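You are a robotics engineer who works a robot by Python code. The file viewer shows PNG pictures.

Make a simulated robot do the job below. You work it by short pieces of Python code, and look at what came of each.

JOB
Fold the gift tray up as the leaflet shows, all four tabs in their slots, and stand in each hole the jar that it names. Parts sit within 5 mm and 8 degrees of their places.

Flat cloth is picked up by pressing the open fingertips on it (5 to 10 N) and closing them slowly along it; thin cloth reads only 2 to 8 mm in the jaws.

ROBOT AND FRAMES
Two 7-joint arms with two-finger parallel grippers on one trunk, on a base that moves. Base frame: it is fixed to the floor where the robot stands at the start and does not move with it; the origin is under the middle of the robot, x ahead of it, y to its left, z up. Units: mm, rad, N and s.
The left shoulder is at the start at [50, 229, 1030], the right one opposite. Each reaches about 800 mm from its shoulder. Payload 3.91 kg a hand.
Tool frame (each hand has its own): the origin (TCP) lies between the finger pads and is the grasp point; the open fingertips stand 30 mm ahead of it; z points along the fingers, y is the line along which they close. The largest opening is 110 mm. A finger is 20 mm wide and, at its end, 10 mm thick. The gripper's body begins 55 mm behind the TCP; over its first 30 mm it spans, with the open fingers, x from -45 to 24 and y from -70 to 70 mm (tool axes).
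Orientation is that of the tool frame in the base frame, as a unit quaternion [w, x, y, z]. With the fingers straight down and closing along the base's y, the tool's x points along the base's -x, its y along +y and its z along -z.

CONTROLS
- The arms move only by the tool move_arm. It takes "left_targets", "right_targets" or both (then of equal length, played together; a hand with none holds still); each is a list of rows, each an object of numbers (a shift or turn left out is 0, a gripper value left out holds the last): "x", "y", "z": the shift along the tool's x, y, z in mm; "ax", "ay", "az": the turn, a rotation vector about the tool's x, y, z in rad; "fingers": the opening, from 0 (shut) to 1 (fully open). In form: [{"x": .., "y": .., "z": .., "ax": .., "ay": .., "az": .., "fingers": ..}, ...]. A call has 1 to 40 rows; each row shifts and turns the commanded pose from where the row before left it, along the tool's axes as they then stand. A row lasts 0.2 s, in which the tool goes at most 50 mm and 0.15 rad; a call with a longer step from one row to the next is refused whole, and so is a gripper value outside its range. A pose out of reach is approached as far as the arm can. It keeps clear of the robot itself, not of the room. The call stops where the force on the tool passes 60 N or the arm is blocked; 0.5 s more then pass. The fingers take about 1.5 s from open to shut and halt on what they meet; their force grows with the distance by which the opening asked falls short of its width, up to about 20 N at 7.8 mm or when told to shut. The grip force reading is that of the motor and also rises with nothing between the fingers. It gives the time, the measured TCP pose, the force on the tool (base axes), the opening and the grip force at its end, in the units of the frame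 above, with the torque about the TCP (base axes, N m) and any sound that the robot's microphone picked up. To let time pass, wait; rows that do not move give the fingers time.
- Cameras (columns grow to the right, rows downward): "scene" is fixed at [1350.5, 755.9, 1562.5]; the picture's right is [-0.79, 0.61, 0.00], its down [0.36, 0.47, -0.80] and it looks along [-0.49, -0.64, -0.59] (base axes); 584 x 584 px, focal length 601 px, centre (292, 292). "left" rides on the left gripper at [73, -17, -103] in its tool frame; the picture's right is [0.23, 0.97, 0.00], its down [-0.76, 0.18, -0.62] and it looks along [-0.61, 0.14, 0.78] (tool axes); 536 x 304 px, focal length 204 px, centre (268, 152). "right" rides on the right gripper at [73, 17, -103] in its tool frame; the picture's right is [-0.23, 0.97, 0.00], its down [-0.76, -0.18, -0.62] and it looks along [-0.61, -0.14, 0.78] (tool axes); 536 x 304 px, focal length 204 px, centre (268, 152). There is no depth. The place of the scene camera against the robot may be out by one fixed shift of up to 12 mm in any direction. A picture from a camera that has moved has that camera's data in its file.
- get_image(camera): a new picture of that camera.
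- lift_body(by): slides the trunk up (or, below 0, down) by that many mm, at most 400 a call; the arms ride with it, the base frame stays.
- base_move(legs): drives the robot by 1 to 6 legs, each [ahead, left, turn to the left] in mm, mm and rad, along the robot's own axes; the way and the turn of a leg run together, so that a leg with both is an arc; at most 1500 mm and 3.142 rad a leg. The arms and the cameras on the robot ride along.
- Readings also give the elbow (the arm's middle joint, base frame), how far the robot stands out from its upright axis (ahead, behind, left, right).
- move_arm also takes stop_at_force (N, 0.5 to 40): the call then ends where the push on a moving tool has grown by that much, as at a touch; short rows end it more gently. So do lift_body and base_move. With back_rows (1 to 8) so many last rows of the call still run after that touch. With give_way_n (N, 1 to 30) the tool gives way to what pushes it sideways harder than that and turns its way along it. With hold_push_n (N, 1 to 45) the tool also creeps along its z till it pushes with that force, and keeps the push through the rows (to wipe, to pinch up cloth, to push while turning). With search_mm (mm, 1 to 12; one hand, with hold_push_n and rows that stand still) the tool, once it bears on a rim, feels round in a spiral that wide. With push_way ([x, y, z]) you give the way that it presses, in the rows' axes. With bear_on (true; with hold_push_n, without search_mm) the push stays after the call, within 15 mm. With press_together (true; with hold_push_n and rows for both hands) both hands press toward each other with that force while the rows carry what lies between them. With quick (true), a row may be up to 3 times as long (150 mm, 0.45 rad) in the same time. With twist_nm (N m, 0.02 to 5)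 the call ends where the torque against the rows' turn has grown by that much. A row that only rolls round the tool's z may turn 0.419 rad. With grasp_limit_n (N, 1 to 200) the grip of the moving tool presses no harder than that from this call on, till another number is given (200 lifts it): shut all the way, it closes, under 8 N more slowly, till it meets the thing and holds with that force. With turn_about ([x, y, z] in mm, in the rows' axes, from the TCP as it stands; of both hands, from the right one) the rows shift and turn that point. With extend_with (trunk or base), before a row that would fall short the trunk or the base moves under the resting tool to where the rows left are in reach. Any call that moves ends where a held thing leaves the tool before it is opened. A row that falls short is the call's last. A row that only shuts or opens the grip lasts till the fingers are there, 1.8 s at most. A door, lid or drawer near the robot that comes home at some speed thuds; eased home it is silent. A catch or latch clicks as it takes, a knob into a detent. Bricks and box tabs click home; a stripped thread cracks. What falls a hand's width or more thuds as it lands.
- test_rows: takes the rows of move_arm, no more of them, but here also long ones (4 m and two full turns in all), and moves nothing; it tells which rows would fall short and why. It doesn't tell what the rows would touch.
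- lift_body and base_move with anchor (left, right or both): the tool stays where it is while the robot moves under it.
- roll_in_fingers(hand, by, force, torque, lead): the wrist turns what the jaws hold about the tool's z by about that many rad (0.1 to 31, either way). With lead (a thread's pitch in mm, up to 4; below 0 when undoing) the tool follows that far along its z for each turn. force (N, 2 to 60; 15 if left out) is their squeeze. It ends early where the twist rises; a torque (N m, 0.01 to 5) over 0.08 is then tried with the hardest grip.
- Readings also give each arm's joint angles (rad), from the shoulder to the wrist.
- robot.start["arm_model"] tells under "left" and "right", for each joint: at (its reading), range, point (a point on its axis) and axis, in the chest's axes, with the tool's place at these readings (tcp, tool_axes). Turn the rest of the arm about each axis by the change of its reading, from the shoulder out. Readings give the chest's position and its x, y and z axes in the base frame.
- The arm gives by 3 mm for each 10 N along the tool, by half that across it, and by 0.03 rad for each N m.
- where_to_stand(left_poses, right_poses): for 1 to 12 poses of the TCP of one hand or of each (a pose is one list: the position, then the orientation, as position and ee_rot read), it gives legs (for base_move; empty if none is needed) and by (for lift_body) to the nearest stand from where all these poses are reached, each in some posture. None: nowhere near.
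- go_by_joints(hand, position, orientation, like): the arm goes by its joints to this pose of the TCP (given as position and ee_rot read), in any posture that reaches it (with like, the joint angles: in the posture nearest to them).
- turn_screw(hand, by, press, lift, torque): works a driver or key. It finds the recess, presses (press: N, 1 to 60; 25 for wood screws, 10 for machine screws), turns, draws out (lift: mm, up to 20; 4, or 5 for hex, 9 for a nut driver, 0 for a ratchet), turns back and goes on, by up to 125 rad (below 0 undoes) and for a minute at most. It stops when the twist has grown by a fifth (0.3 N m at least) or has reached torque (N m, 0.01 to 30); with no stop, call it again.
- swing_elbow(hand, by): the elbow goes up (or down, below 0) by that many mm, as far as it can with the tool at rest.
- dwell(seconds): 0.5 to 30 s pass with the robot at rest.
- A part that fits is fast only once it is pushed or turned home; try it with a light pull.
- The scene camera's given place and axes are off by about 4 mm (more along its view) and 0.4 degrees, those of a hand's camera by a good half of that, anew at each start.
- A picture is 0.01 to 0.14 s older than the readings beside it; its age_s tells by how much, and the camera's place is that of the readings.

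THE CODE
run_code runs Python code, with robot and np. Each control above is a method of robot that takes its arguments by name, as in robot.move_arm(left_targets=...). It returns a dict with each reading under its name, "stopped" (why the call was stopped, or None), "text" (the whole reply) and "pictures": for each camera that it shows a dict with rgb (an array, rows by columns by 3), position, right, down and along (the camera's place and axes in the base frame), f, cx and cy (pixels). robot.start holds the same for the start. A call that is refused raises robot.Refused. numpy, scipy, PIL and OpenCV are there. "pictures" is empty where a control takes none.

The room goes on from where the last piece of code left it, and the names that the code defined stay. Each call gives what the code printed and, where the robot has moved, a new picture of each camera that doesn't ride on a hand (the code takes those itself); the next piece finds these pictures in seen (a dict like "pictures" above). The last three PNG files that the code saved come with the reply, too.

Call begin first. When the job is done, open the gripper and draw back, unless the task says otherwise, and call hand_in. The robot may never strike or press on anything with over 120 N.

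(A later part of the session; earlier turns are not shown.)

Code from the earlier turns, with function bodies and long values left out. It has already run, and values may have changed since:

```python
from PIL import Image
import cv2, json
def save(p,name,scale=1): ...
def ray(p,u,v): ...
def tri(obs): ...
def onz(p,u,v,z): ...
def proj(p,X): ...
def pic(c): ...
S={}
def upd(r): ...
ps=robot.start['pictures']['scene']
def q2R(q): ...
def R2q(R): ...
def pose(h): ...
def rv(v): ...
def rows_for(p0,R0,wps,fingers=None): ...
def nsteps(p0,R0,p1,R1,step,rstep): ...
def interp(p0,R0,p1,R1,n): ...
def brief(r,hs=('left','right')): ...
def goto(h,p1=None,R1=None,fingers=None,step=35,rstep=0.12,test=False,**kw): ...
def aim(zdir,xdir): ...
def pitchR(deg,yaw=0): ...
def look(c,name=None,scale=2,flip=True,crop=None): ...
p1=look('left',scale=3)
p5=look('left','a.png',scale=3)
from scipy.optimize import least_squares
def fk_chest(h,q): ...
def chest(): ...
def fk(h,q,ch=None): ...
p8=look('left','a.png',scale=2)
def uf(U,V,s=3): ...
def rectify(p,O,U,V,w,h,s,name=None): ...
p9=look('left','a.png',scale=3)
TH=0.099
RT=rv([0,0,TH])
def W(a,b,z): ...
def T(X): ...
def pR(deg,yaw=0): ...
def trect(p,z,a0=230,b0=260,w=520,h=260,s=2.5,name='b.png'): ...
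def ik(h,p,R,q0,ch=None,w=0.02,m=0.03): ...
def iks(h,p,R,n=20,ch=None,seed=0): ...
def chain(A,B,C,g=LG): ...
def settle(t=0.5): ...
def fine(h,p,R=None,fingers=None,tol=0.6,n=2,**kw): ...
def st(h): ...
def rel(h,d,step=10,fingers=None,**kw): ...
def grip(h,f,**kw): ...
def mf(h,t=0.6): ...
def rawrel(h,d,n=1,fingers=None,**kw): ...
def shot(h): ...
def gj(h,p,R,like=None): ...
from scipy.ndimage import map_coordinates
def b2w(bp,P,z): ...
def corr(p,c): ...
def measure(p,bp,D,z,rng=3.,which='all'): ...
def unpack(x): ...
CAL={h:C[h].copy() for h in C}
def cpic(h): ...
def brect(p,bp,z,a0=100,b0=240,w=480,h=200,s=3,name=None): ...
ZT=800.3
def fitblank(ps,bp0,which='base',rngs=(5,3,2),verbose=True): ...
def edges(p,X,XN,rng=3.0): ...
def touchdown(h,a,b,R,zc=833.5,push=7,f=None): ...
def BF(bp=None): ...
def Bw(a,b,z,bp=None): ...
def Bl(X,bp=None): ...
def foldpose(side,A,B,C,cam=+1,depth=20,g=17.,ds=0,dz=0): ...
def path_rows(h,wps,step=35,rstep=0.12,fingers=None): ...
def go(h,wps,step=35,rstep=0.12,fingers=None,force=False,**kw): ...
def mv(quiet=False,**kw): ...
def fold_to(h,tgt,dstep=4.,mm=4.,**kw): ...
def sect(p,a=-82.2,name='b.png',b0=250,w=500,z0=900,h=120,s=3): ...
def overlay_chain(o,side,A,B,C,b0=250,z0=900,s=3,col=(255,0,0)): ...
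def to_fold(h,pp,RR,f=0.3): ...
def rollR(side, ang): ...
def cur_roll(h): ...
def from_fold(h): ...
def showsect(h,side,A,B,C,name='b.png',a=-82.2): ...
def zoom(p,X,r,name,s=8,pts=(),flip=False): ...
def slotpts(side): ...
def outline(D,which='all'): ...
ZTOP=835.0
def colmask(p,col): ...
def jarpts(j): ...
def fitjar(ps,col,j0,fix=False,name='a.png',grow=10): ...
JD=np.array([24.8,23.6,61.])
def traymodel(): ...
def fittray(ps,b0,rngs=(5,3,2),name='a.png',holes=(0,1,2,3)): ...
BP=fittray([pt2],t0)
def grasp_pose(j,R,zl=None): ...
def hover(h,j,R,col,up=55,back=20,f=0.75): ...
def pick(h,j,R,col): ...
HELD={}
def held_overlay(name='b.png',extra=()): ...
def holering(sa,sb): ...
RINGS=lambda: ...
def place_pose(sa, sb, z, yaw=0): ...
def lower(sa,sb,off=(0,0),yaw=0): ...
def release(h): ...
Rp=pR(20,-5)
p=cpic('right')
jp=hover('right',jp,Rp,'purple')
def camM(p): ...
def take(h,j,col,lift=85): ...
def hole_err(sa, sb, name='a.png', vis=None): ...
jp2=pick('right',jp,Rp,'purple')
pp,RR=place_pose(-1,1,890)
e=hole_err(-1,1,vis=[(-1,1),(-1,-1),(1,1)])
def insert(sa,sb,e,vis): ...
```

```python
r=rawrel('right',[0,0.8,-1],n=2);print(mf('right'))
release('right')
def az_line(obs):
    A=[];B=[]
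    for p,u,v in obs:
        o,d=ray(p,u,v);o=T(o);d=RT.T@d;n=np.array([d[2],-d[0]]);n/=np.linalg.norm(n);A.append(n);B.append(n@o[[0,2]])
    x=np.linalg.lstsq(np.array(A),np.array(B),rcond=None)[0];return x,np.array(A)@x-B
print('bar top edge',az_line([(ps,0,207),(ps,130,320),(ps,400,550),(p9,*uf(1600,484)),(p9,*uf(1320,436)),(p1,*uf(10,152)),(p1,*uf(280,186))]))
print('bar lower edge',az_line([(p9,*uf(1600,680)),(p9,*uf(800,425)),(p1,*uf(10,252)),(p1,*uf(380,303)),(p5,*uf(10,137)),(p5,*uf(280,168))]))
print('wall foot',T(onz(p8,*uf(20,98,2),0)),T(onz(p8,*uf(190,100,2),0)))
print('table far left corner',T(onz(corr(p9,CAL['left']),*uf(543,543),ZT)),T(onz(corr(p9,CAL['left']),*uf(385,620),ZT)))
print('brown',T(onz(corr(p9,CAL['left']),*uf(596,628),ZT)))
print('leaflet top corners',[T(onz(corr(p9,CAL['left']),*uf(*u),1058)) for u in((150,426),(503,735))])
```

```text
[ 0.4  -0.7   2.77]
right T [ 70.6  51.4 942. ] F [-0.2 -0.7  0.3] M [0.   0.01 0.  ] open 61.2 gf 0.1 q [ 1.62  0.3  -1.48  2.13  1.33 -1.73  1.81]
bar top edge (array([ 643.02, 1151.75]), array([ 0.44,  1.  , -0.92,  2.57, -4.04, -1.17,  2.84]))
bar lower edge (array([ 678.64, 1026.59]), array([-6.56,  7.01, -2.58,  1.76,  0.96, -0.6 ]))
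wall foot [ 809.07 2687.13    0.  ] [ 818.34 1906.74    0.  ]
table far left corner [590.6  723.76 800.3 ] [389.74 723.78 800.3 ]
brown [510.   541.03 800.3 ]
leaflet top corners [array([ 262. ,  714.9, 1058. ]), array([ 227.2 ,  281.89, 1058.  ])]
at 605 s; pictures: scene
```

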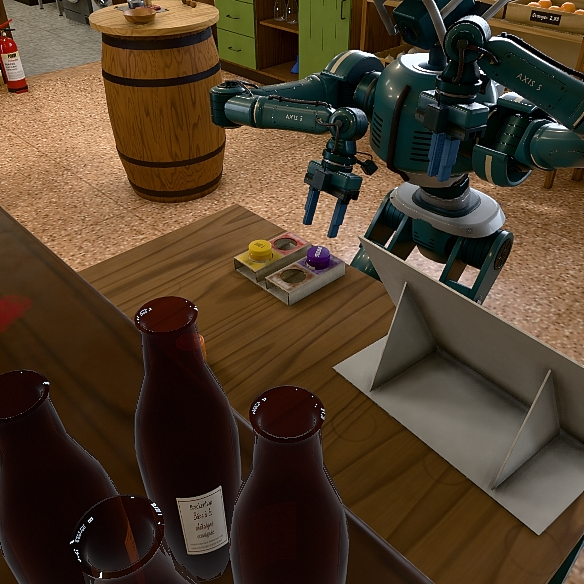

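```python
Rr=pR(38,-3)
r=go('right',[(W(250,-150,960),pR(25,0))],fingers=0.75)
r=robot.base_move(legs=[[75,0,0]]);upd(r);print(r['stopped'],S['robot x, y, heading'],T(S['chest position']),[k for k in r if k not in robot.start])
r=go('right',[(W(440,-205,930),Rr)],fingers=0.75);settle()
p=cpic('right');jr=fitjar([p],'red',np.r_[520,-212,JD],fix=True,name='b.png',grow=20)
print(goto('right',grasp_pose(jr,Rr),Rr,test=True))
look('right','c.png',2)
```

```text
None [348.7, -94.4, 0.103] [-216.17   56.54 1080.2 ] []
red [ 539.97 -217.1    24.8    23.6    61.  ] median res 0.31
every row is in reach
at 610 s; pictures: scene, b.png, c.png
```

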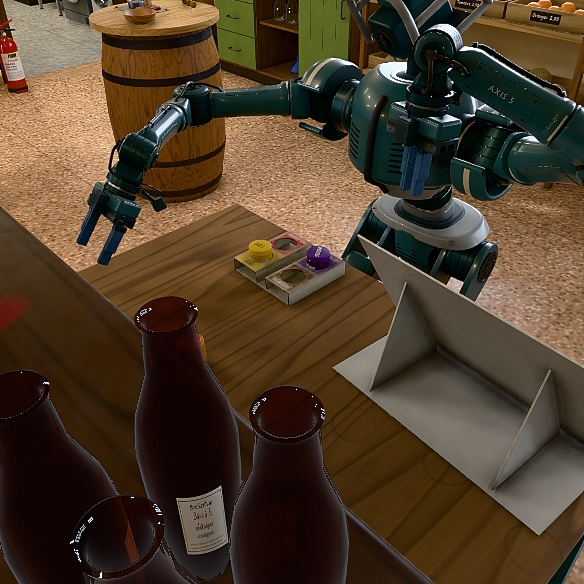

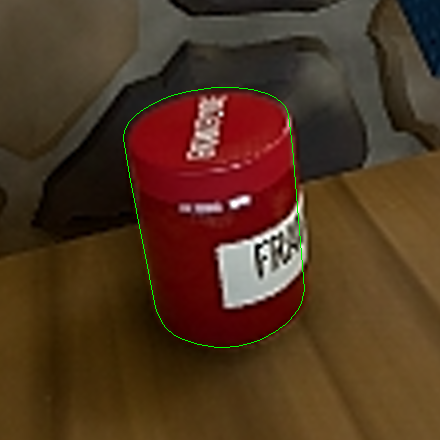

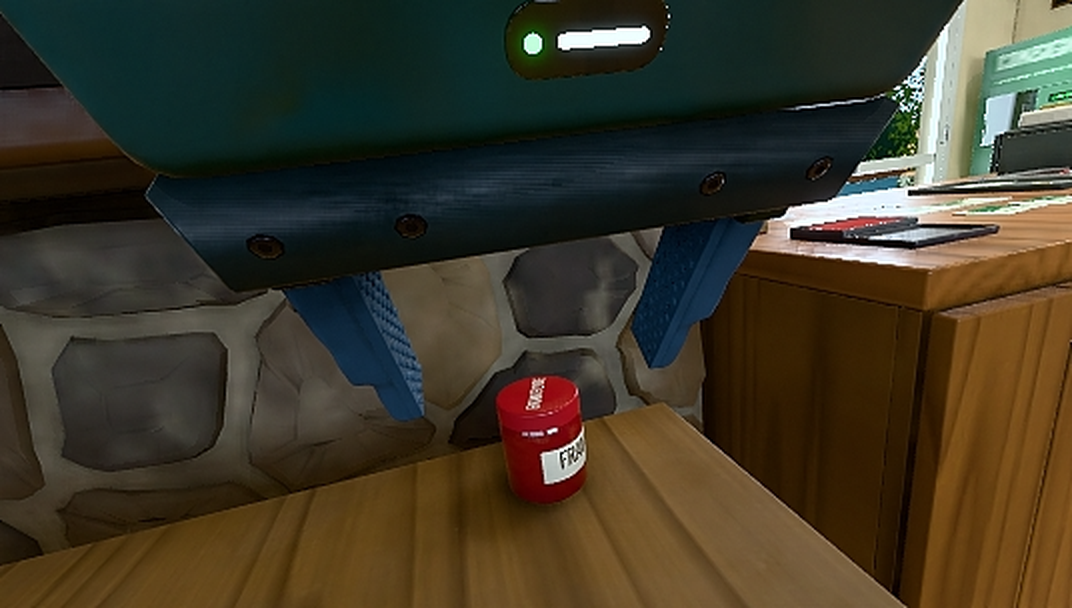

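```python
Rr=pR(39,-3)
g=grasp_pose(jr,Rr)
r=go('right',[(g-Rr[:,2]*55+[0,0,10],Rr)],step=20);settle();st('right')
p=cpic('right');jr=fitjar([p],'red',jr,fix=True,name='a.png')
g=grasp_pose(jr,Rr)
r=fine('right',g-Rr[:,2]*30,Rr,n=1)
r=goto('right',g,Rr,step=5,quiet=True,stop_at_force=3);assert not r['stopped']
r=fine('right',g,Rr,tol=0.8)
p=cpic('right');jr2=fitjar([p],'red',jr,fix=True,name='c.png',grow=5)
assert np.linalg.norm(jr2[:2]-jr[:2])<4
take('right',jr2,'red',lift=25)
r=go('right',[(W(440,-205,940),None)],step=20);st('right')
```

```text
right T [ 494.9 -214.2  917.9] F [-0.1  0.8  0.7] M [ 0.01  0.02 -0.04] open 82.2 gf 0.0 q [ 1.5   0.62 -1.48  1.1   1.11 -1.02  0.65]
red [ 539.34 -218.24   24.8    23.6    61.  ] median res 0.45
right T [ 510.7 -216.3  891.6] F [-1.  -0.7 -0.7] M [-0.01  0.03 -0.04] open 82.2 gf 0.0 q [ 1.46  0.55 -1.47  0.96  1.12 -0.96  0.58]
right T [ 531.1 -218.   868.4] F [ 0.2 -0.5 -0.2] M [ 0.04 -0.04 -0.04] open 82.2 gf 0.0 q [ 1.41  0.46 -1.46  0.78  1.14 -0.87  0.5 ]
red [ 539.71 -217.62   24.8    23.6    61.  ] median res 1.41
right T [ 531.  -218.1  868.5] F [-0.8  1.1 -1.2] M [-0.02  0.03  0.02] open 49.4 gf 19.6 q [ 1.41  0.46 -1.46  0.78  1.14 -0.87  0.5 ]
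red [ 539.75 -216.77   24.8    23.6    61.  ] median res 1.12
base in tool [36.27  1.44 58.4 ] up [-0.63  0.   -0.78] cam [ -7.33 -69.03 155.31]
weight [-0.06 -0.1  -2.03]
right T [ 440.8 -204.9  939.5] F [-0.3 -0.2 -0.9] M [0. 0. 0.] open 49.4 gf 19.7 q [ 1.51  0.76 -1.45  1.44  1.04 -1.14  0.82]
at 625 s; pictures: scene, a.png, c.png, b.png
```

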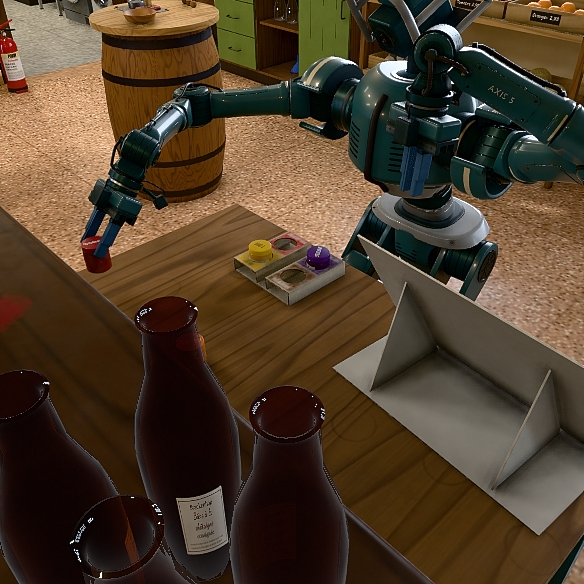

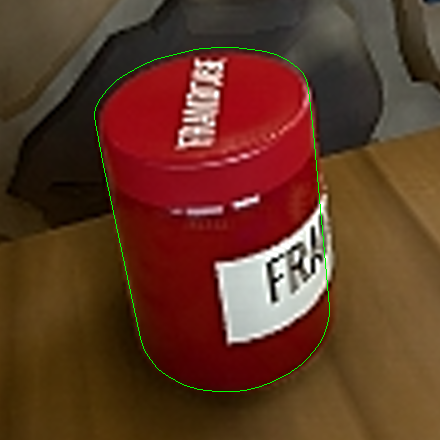

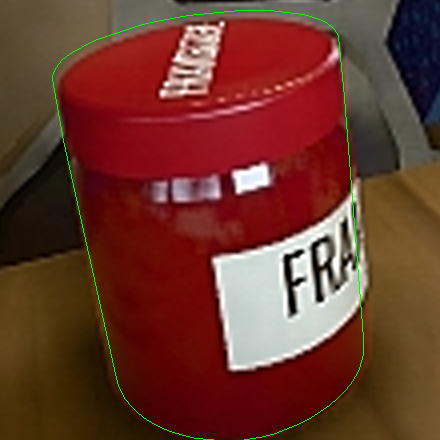

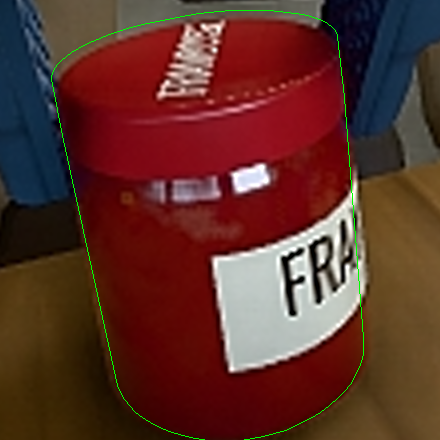

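```python
p=cpic('right');pt,Rt=pose('right')
HELD['base'][1]-=1.0;HELD['cbase']-=camM(p).T@Rt[:,1]*1.0
r=rel('right',[0,0,20])
r=robot.base_move(legs=[[-170,0,0]]);upd(r);print(r['stopped'],S['robot x, y, heading'],T(S['chest position']))
pp,RR=place_pose(-1,-1,890)
r=go('right',[(W(100,-170,960),RR),(pp,RR)],step=25);settle()
e=hole_err(-1,-1,'c.png',vis=[(-1,-1),(1,1)])
pp,RR=place_pose(-1,-1,850)
r=goto('right',pp,RR,step=5,quiet=True,stop_at_force=3);fine('right',pp,RR,n=1)
e=hole_err(-1,-1,vis=[(-1,-1),(1,1)])
```

```text
None [176.8, -110.1, 0.108] [-388.81   55.6  1079.6 ]
tray [115.33  -1.08] n 62 jar-hole [  1.28  -1.03 891.73]
right T [ 70.9 -54.2 917.3] F [-0.4  0.3 -1.1] M [0.03 0.05 0.01] open 49.4 gf 19.8 q [ 1.47  0.7  -1.51  2.2   0.83 -1.56  1.5 ]
tray [112.7   -0.73] n 63 jar-hole [  2.38  -2.02 849.77]
at 635 s; pictures: scene, c.png, a.png
```

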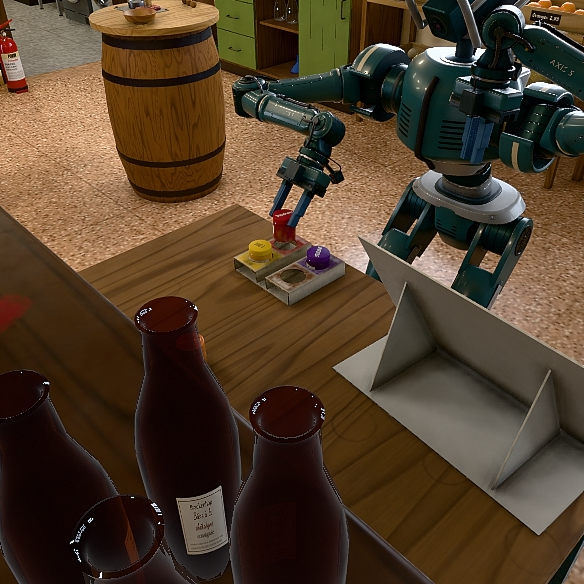

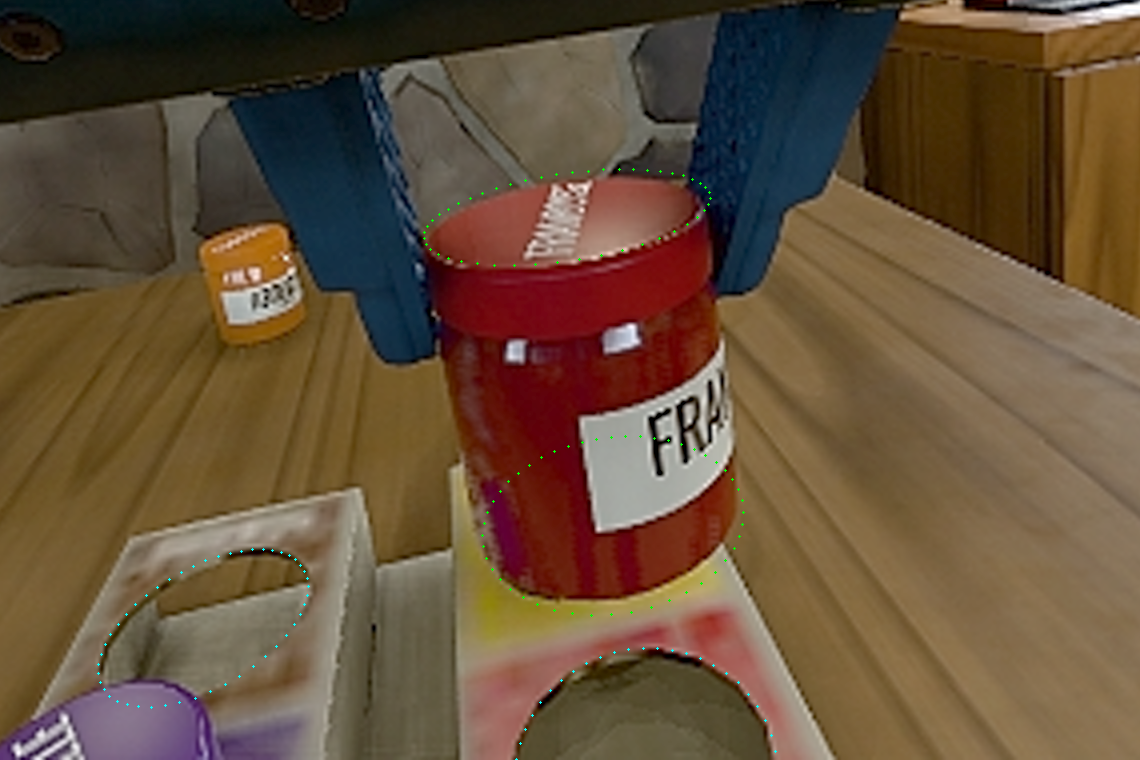

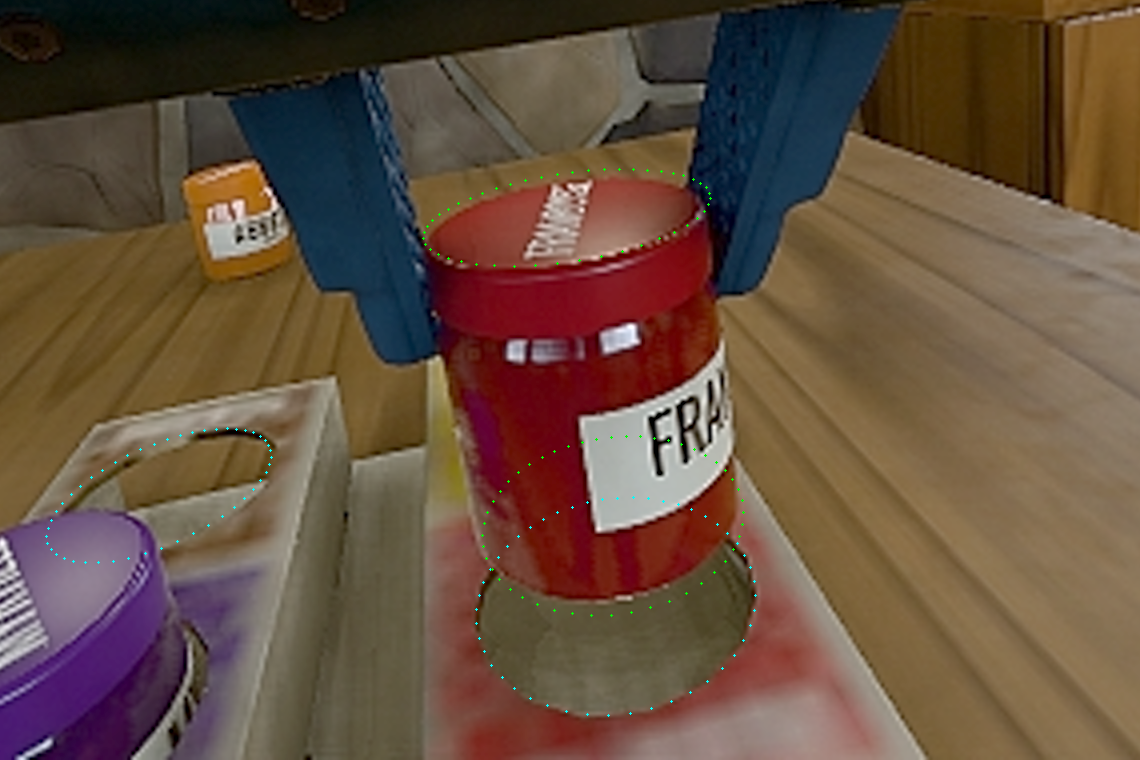

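```python
ok=insert(-1,-1,e,[(-1,-1),(1,1)])
```

```text
tray [114.91  -1.19] n 55 jar-hole [  0.38   1.17 839.16]
tray [114.89  -2.54] n 56 jar-hole [ -0.28  -0.19 839.67]
[ 0.11 -0.08 -2.26]
jar base [-37.07 -49.17 819.98] tilt [ 0.1 -0.1]
STOPPED: stopped in row 15 (right hand): the force on the tool changed by as much as was asked; the commanded pose now 
[0.31 0.32 0.01]
jar base [-36.23 -49.89 802.12] tilt [-0.15 -0.01]
at 646 s; pictures: scene, c.png, a.png, b.png
```

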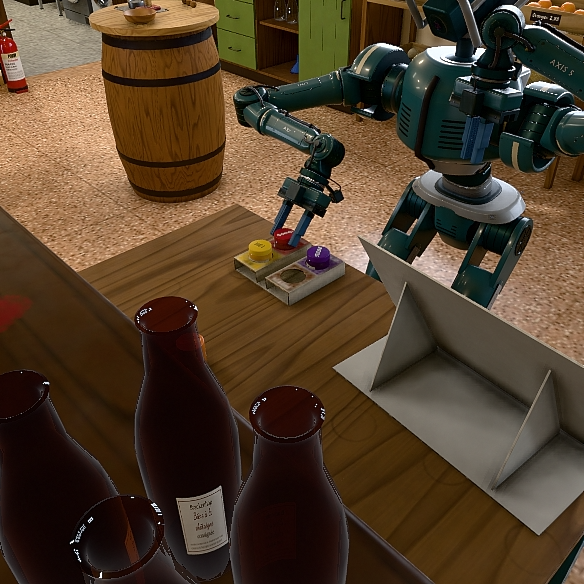

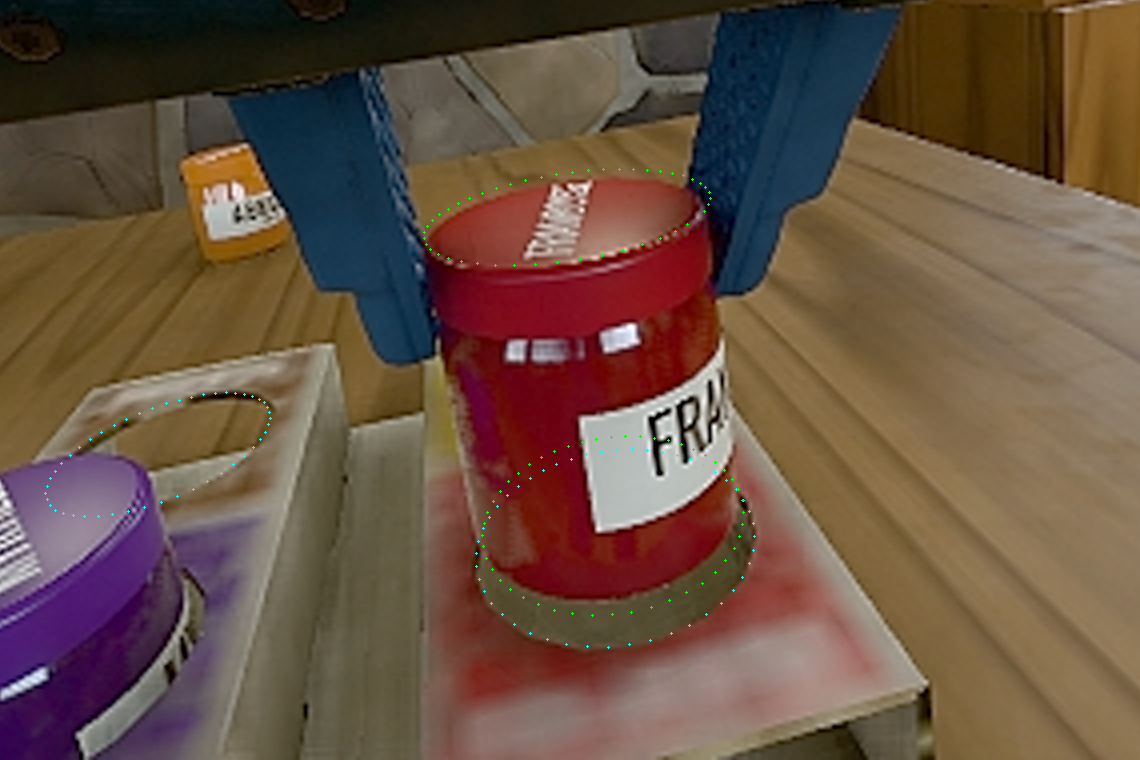

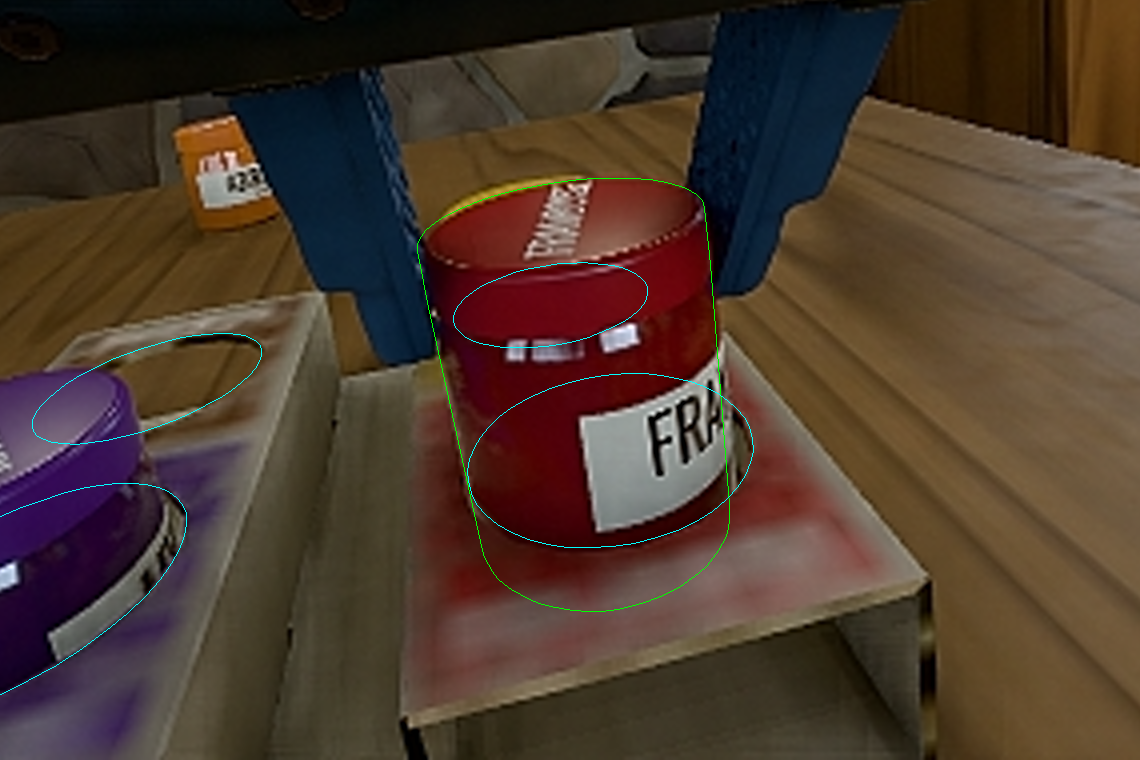

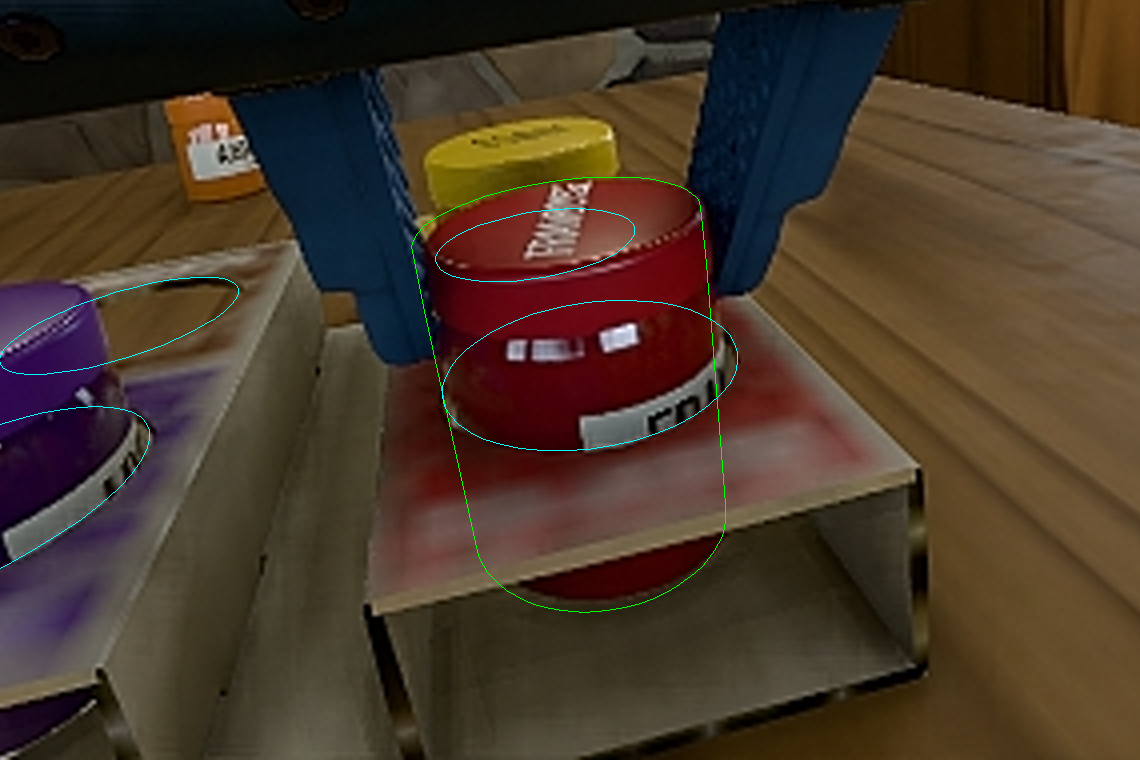

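```python
r=rawrel('right',[0,-0.5,-0.5],n=2);print(mf('right'))
release('right')
r=go('right',[(W(40,-130,1030),pR(25,0)),(W(-60,-190,1130),pR(5,10))],fingers=0.56);st('right')
r=go('left',[(W(-20,420,1170),pR(25,50)),(W(-130,640,1170),pR(30,90))],fingers=1);settle();st('left')
pF=cpic('left');look('left','a.png',3)
o=rectify(pF,W(900,2300,0),-RT[:,1],-RT[:,0],2000,2200,0.4,'b.png')
```

```text
[ 0.54  0.79 -0.32]
right T [ 70.  -53.9 939.9] F [-0.5 -0.1 -1.1] M [ 0.03 -0.   -0.02] open 61.2 gf 0.0 q [ 1.5   0.69 -1.46  2.2   0.88 -1.61  1.48]
right T [ -59.9 -191.2 1128.1] F [0.5 0.1 0.6] M [0.02 0.04 0.01] open 61.2 gf 0.0 q [ 2.18  1.05 -1.42  2.03  2.12 -1.96  0.95]
Traceback (most recent call last):
  File "code74", line 5, in <module>
    r=go('left',[(W(-20,420,1170),pR(25,50)),(W(-130,640,1170),pR(30,90))],fingers=1);settle();st('left')
  File "code28", line 18, in go
    if 'every row is in reach' not in t and not force: raise RuntimeError(t)
                                                       ^^^^^^^^^^^^^^^^^^^^^
RuntimeError: left hand would fall short: row 13, 14, 15, 16, 17, 18 (row 13: joint 1, 6 at its end (1 is at the shoulder); short by 32.0 mm and 0.087 rad; another posture of the arm reaches the last pose; with extend_with the robot looks for a place from which the rows are in reach)
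at 653 s; pictures: scene
```

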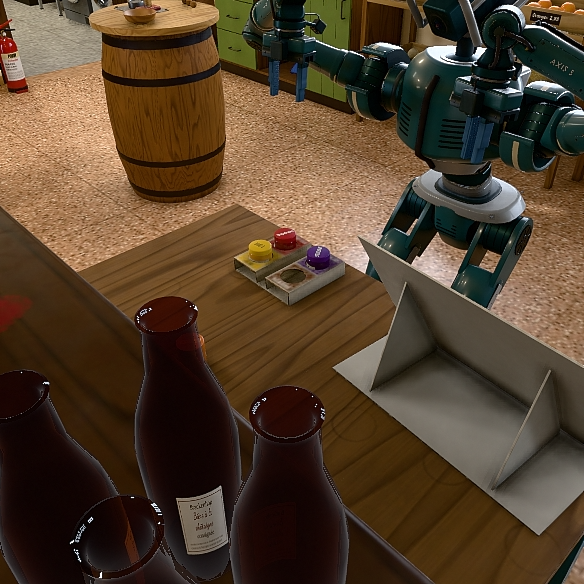

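```python
for tgt,R in[((-80,560,1080),pR(30,80)),((-60,520,1080),pR(25,70)),((-50,450,1100),pR(20,60))]:
    t=goto('left',W(*tgt),R,test=True);print(t[:120])
    if 'every' in t: break
r=go('left',[(W(*tgt),R)],fingers=1);settle();st('left')
pF=cpic('left');look('left','a.png',3)
o=rectify(pF,W(900,2300,0),-RT[:,1],-RT[:,0],2000,2200,0.4,'b.png')
```

```text
left hand would fall short: row 10, 11, 12, 13 (row 10: joint 1, 6 at its end (1 is at the shoulder); short by 18.0 mm a
left hand would fall short: row 12 (row 12: joint 1, 6 at its end (1 is at the shoulder); short by 21.0 mm and 0.122 rad
every row is in reach
left T [ -49.2  449.4 1101.4] F [ 0.5 -1.   0.3] M [ 0.03  0.03 -0.01] open 110.2 gf 0.1 q [ 2.59  1.31 -1.98  2.07  1.71 -2.02  1.7 ]
at 656 s; pictures: scene, a.png, b.png
```

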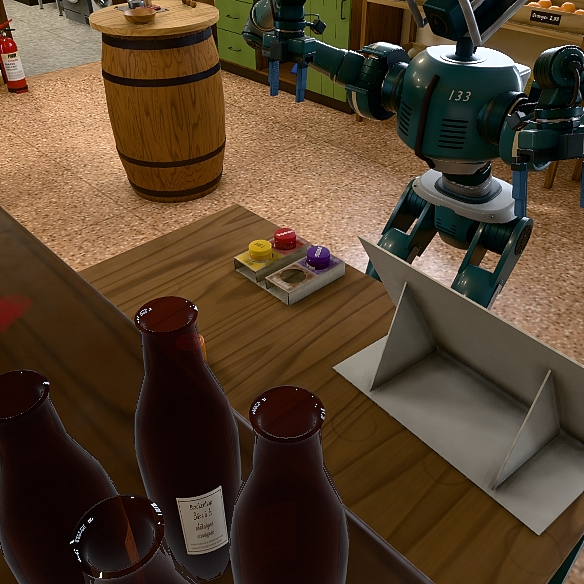

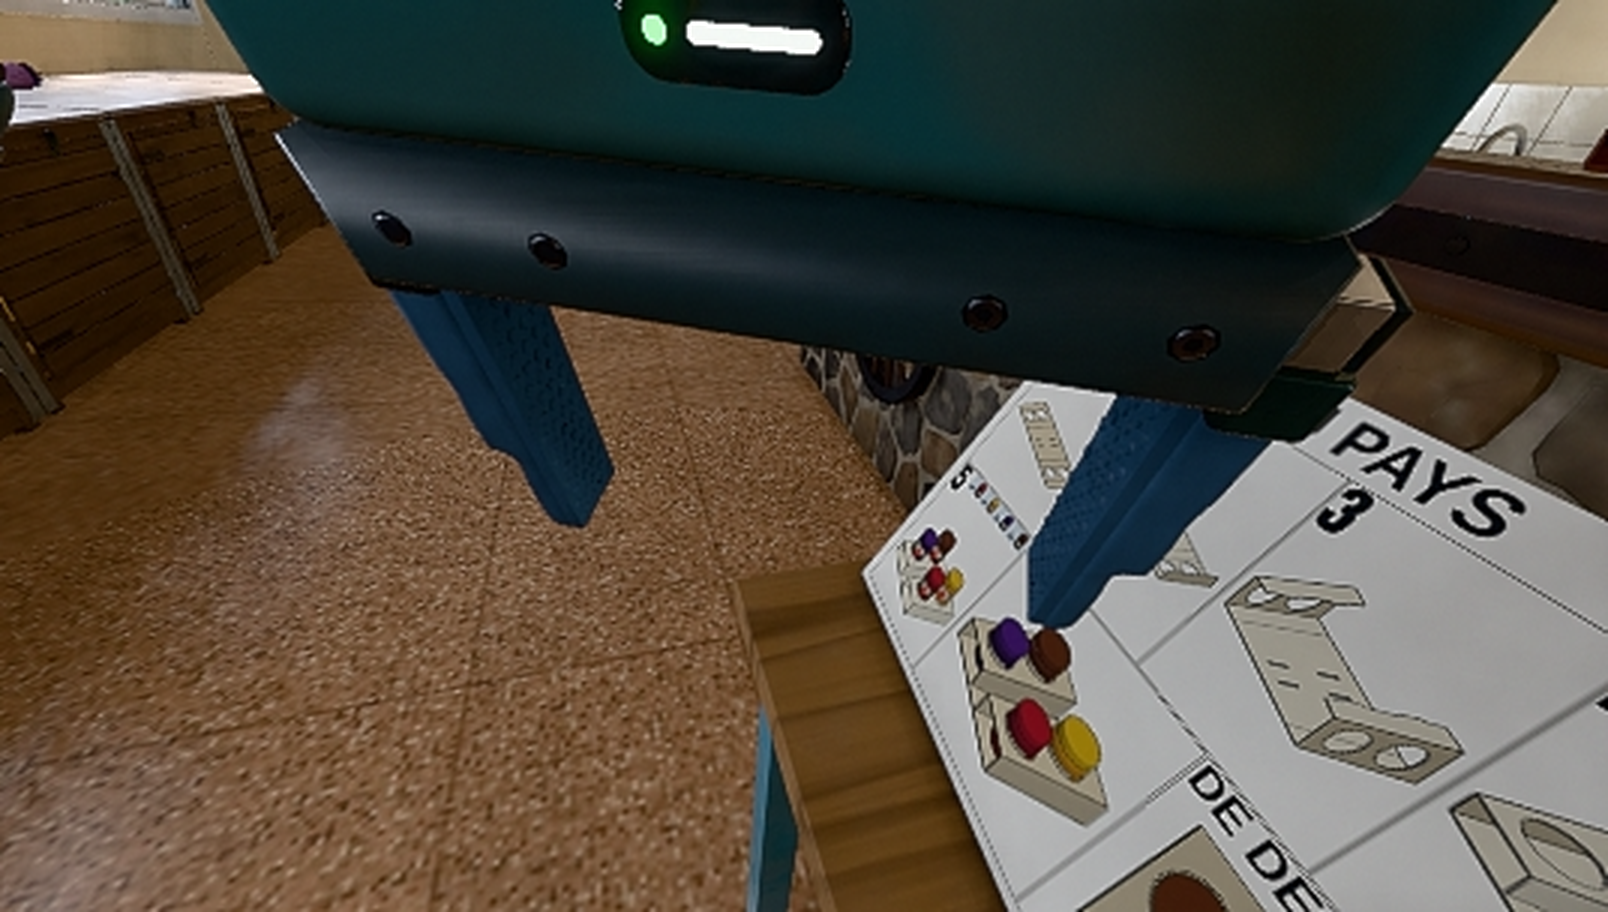

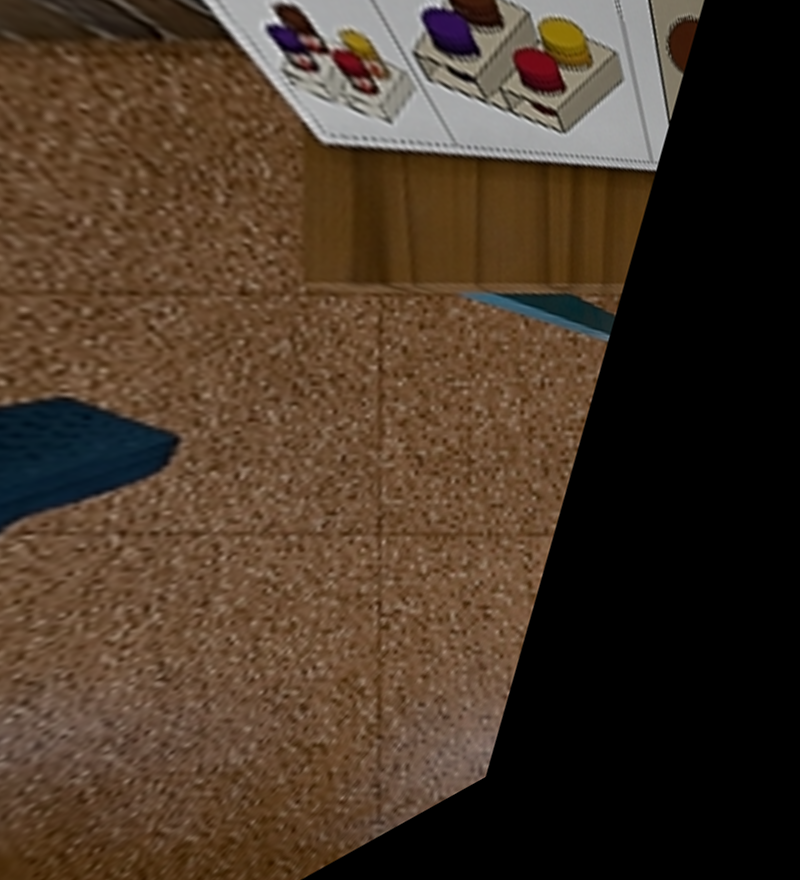

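```python
def base_T():
    x,y,t=S['robot x, y, heading'];q=T([x,y,0]);return np.array([q[0],q[1],t-TH])
def drive(a=None,b=None,hd=None):
    c=base_T()
    if hd is not None: leg=[0,0,float(np.radians(hd)-c[2])]
    else:
        d=np.array([a,b])-c[:2];cs,sn=np.cos(c[2]),np.sin(c[2]);leg=[float(cs*d[0]+sn*d[1]),float(-sn*d[0]+cs*d[1]),0]
    r=robot.base_move(legs=[leg]);upd(r);print('base',base_T()[:2],np.degrees(base_T()[2]).round(1),r['stopped'],{k:r[k] for k in r if k not in robot.start})
    assert not r['stopped']
r=go('left',[(W(-50,250,1130),pR(10,-10))],fingers=0.75);st('left');print(T(S['left_elbow']),S['stands out'])
drive(-420,56)
drive(-420,1120)
drive(hd=-60)
drive(-60,1100)
st('left');st('right');print(T(S['left_elbow']),T(S['right_elbow']))
look('left','a.png',3)
```

```text
left T [ -51.1  250.8 1129.6] F [ 0.2 -0.4 -0.6] M [-0.01  0.02  0.03] open 83.0 gf 0.0 q [ 2.48  0.89 -1.77  2.04  2.17 -1.68  0.96]
[-212.32  516.21 1241.4 ] [378.0, 295.0, 522.0, 553.0]
base [-418.77   55.46] 0.3 None {}
base [-431.69 1137.44] 1.1 None {}
base [-433.3  1136.39] -60.4 None {}
base [ -70.54 1090.71] -60.5 None {}
left T [ 263.   885.8 1129.7] F [-0.3  0.  -0.2] M [ 0.01 -0.    0.  ] open 83.0 gf 0.1 q [ 2.48  0.9  -1.77  2.04  2.17 -1.68  0.96]
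right T [-127.5  679.6 1128.7] F [-0.7 -0.2  0.2] M [ 0.03 -0.   -0.01] open 61.2 gf 0.0 q [ 2.18  1.05 -1.42  2.03  2.12 -1.96  0.96]
[ 422.17 1152.42 1243.9 ] [-402.05  686.2  1177.3 ]
at 676 s; pictures: scene, a.png
```

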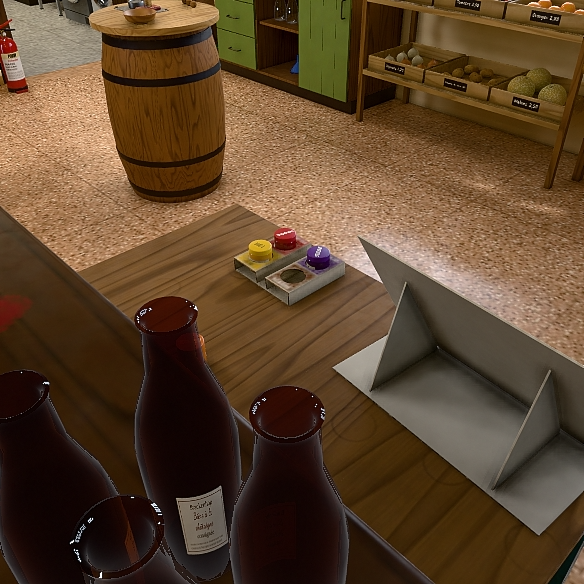

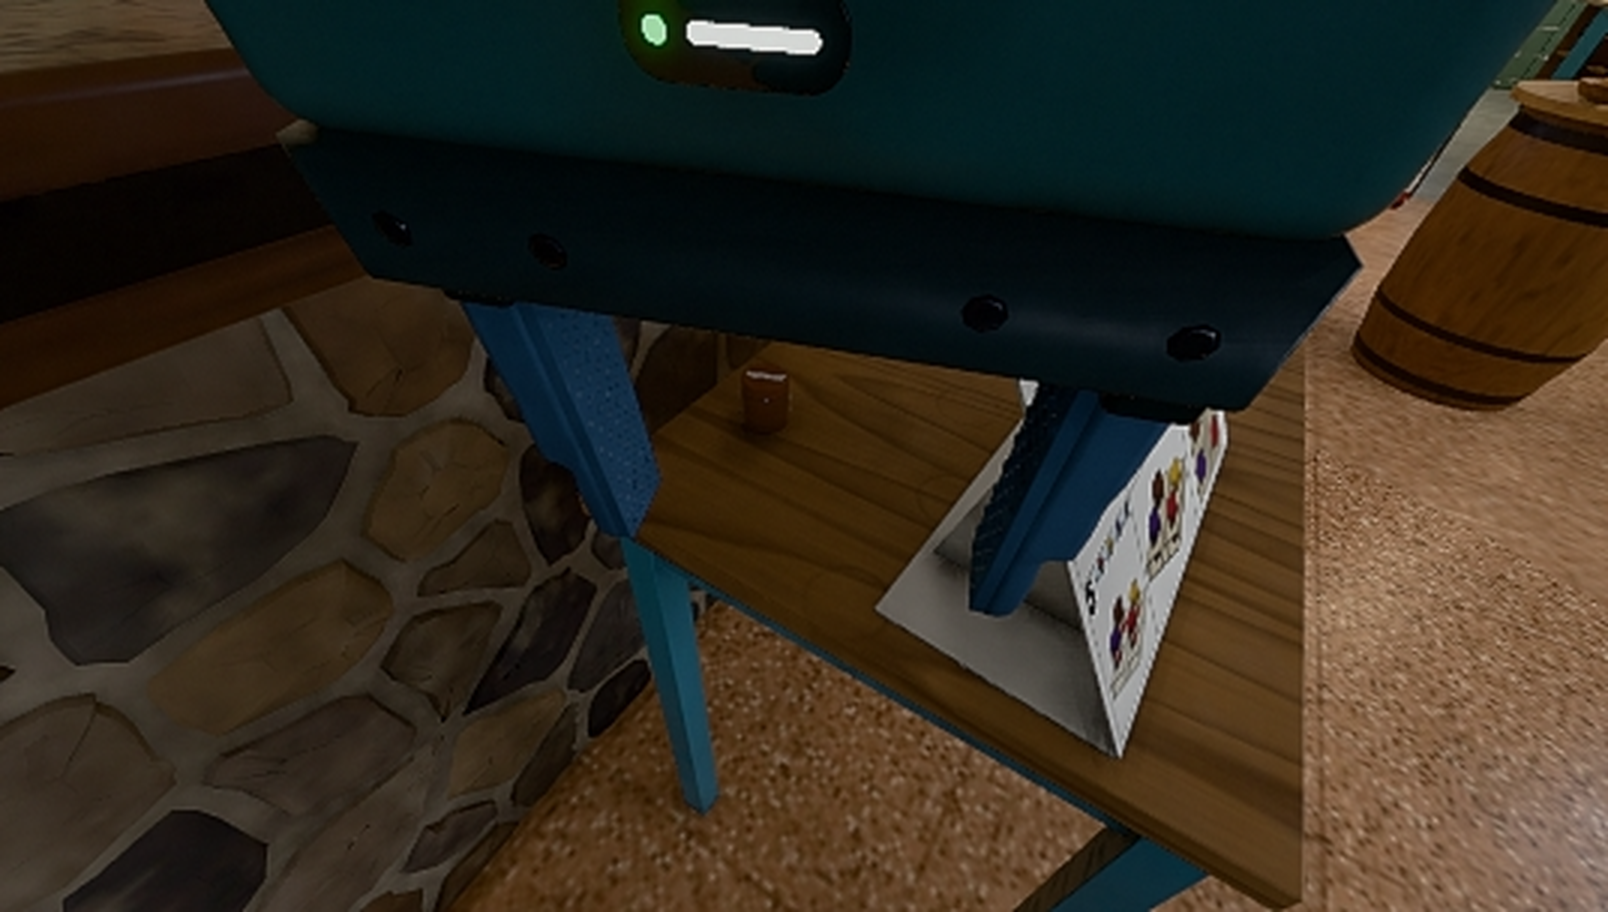

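```python
p=cpic('left');print('brown',T(onz(p,*uf(765,422),ZT)),'leaflet corner',T(onz(p,*uf(877,608),ZT+3)),T(onz(p,*uf(1119,757),ZT+3)))
drive(-5,1072)
Rb=pR(34,-66)
r=go('left',[(W(400,790,1050),pR(22,-66))],step=25);st('left');print('elbow',T(S['left_elbow']))
r=go('left',[(W(450,680,960),Rb)],step=25);settle();st('left');print('elbow',T(S['left_elbow']))
p=cpic('left');look('left','c.png',3)
jb=fitjar([p],'brown',np.r_[510,541,JD],fix=True,name='b.png',grow=8)
print(goto('left',grasp_pose(jb,Rb),Rb,test=True))
```

```text
brown [510.44 539.79 800.3 ] leaflet corner [298.7  688.44 803.3 ] [108.08 704.2  803.3 ]
base [  -8.46 1072.29] -60.4 None {}
left T [ 398.2  790.5 1050.7] F [-0.2 -0.8 -0.5] M [ 0.01 -0.01 -0.01] open 83.0 gf 0.1 q [ 2.28  0.94 -1.9   2.03  1.74 -1.4   0.96]
elbow [ 501.1  1122.47 1202.  ]
left T [452.1 680.2 957.9] F [-0.7  0.6  0.4] M [0.   0.01 0.01] open 83.0 gf 0.1 q [ 2.    0.79 -2.02  1.8   1.34 -1.01  1.  ]
elbow [ 507.16 1055.04 1167.9 ]
brown [507.86 545.38  24.8   23.6   61.  ] median res 0.59
every row is in reach
at 681 s; pictures: scene, c.png, b.png
```

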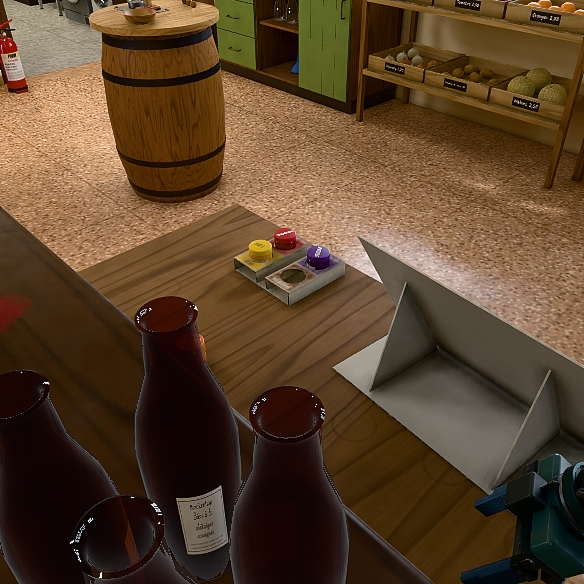

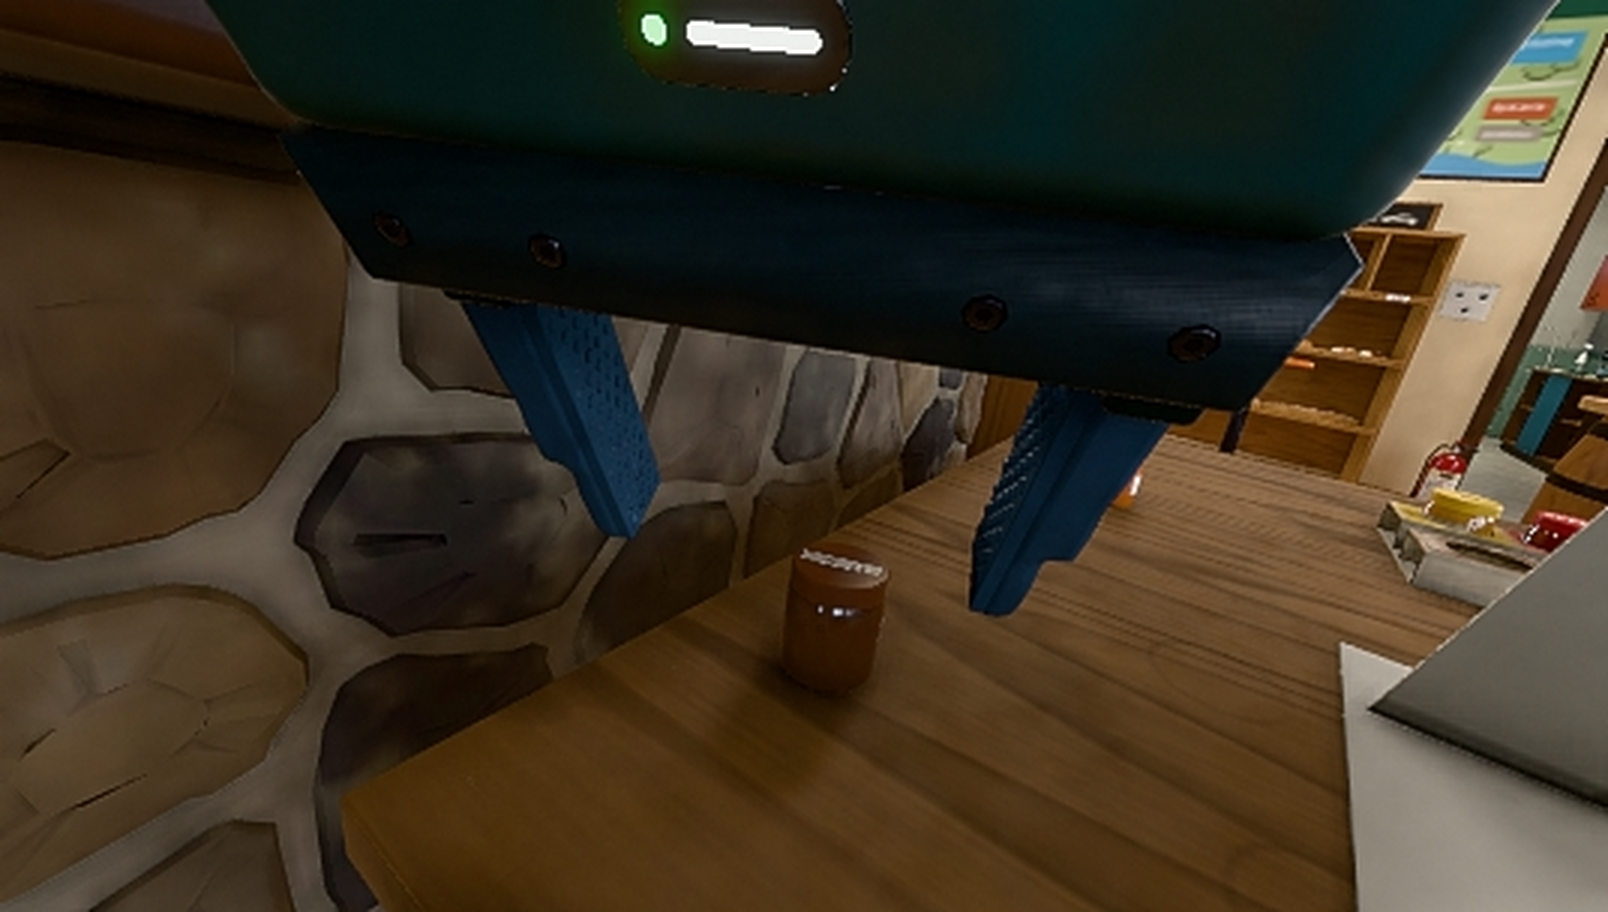

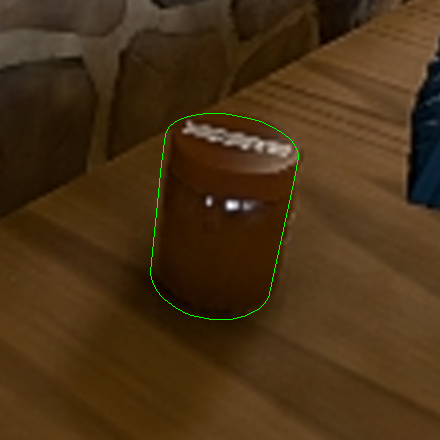

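```python
g=grasp_pose(jb,Rb)
r=go('left',[(g-Rb[:,2]*60+[0,0,8],Rb)],step=15);settle();st('left');print('elbow',T(S['left_elbow']))
p=cpic('left');jb=fitjar([p],'brown',jb,fix=True,name='a.png',grow=6)
look('left','c.png',3)
```

```text
left T [490.4 585.5 928.1] F [ 0.   0.  -0.4] M [ 0.02  0.02 -0.02] open 83.0 gf 0.0 q [ 1.82  0.54 -1.97  1.29  1.45 -0.9   0.76]
elbow [ 475.01  976.13 1138.4 ]
brown [509.47 545.1   24.8   23.6   61.  ] median res 1.07
at 684 s; pictures: scene, a.png, c.png
```

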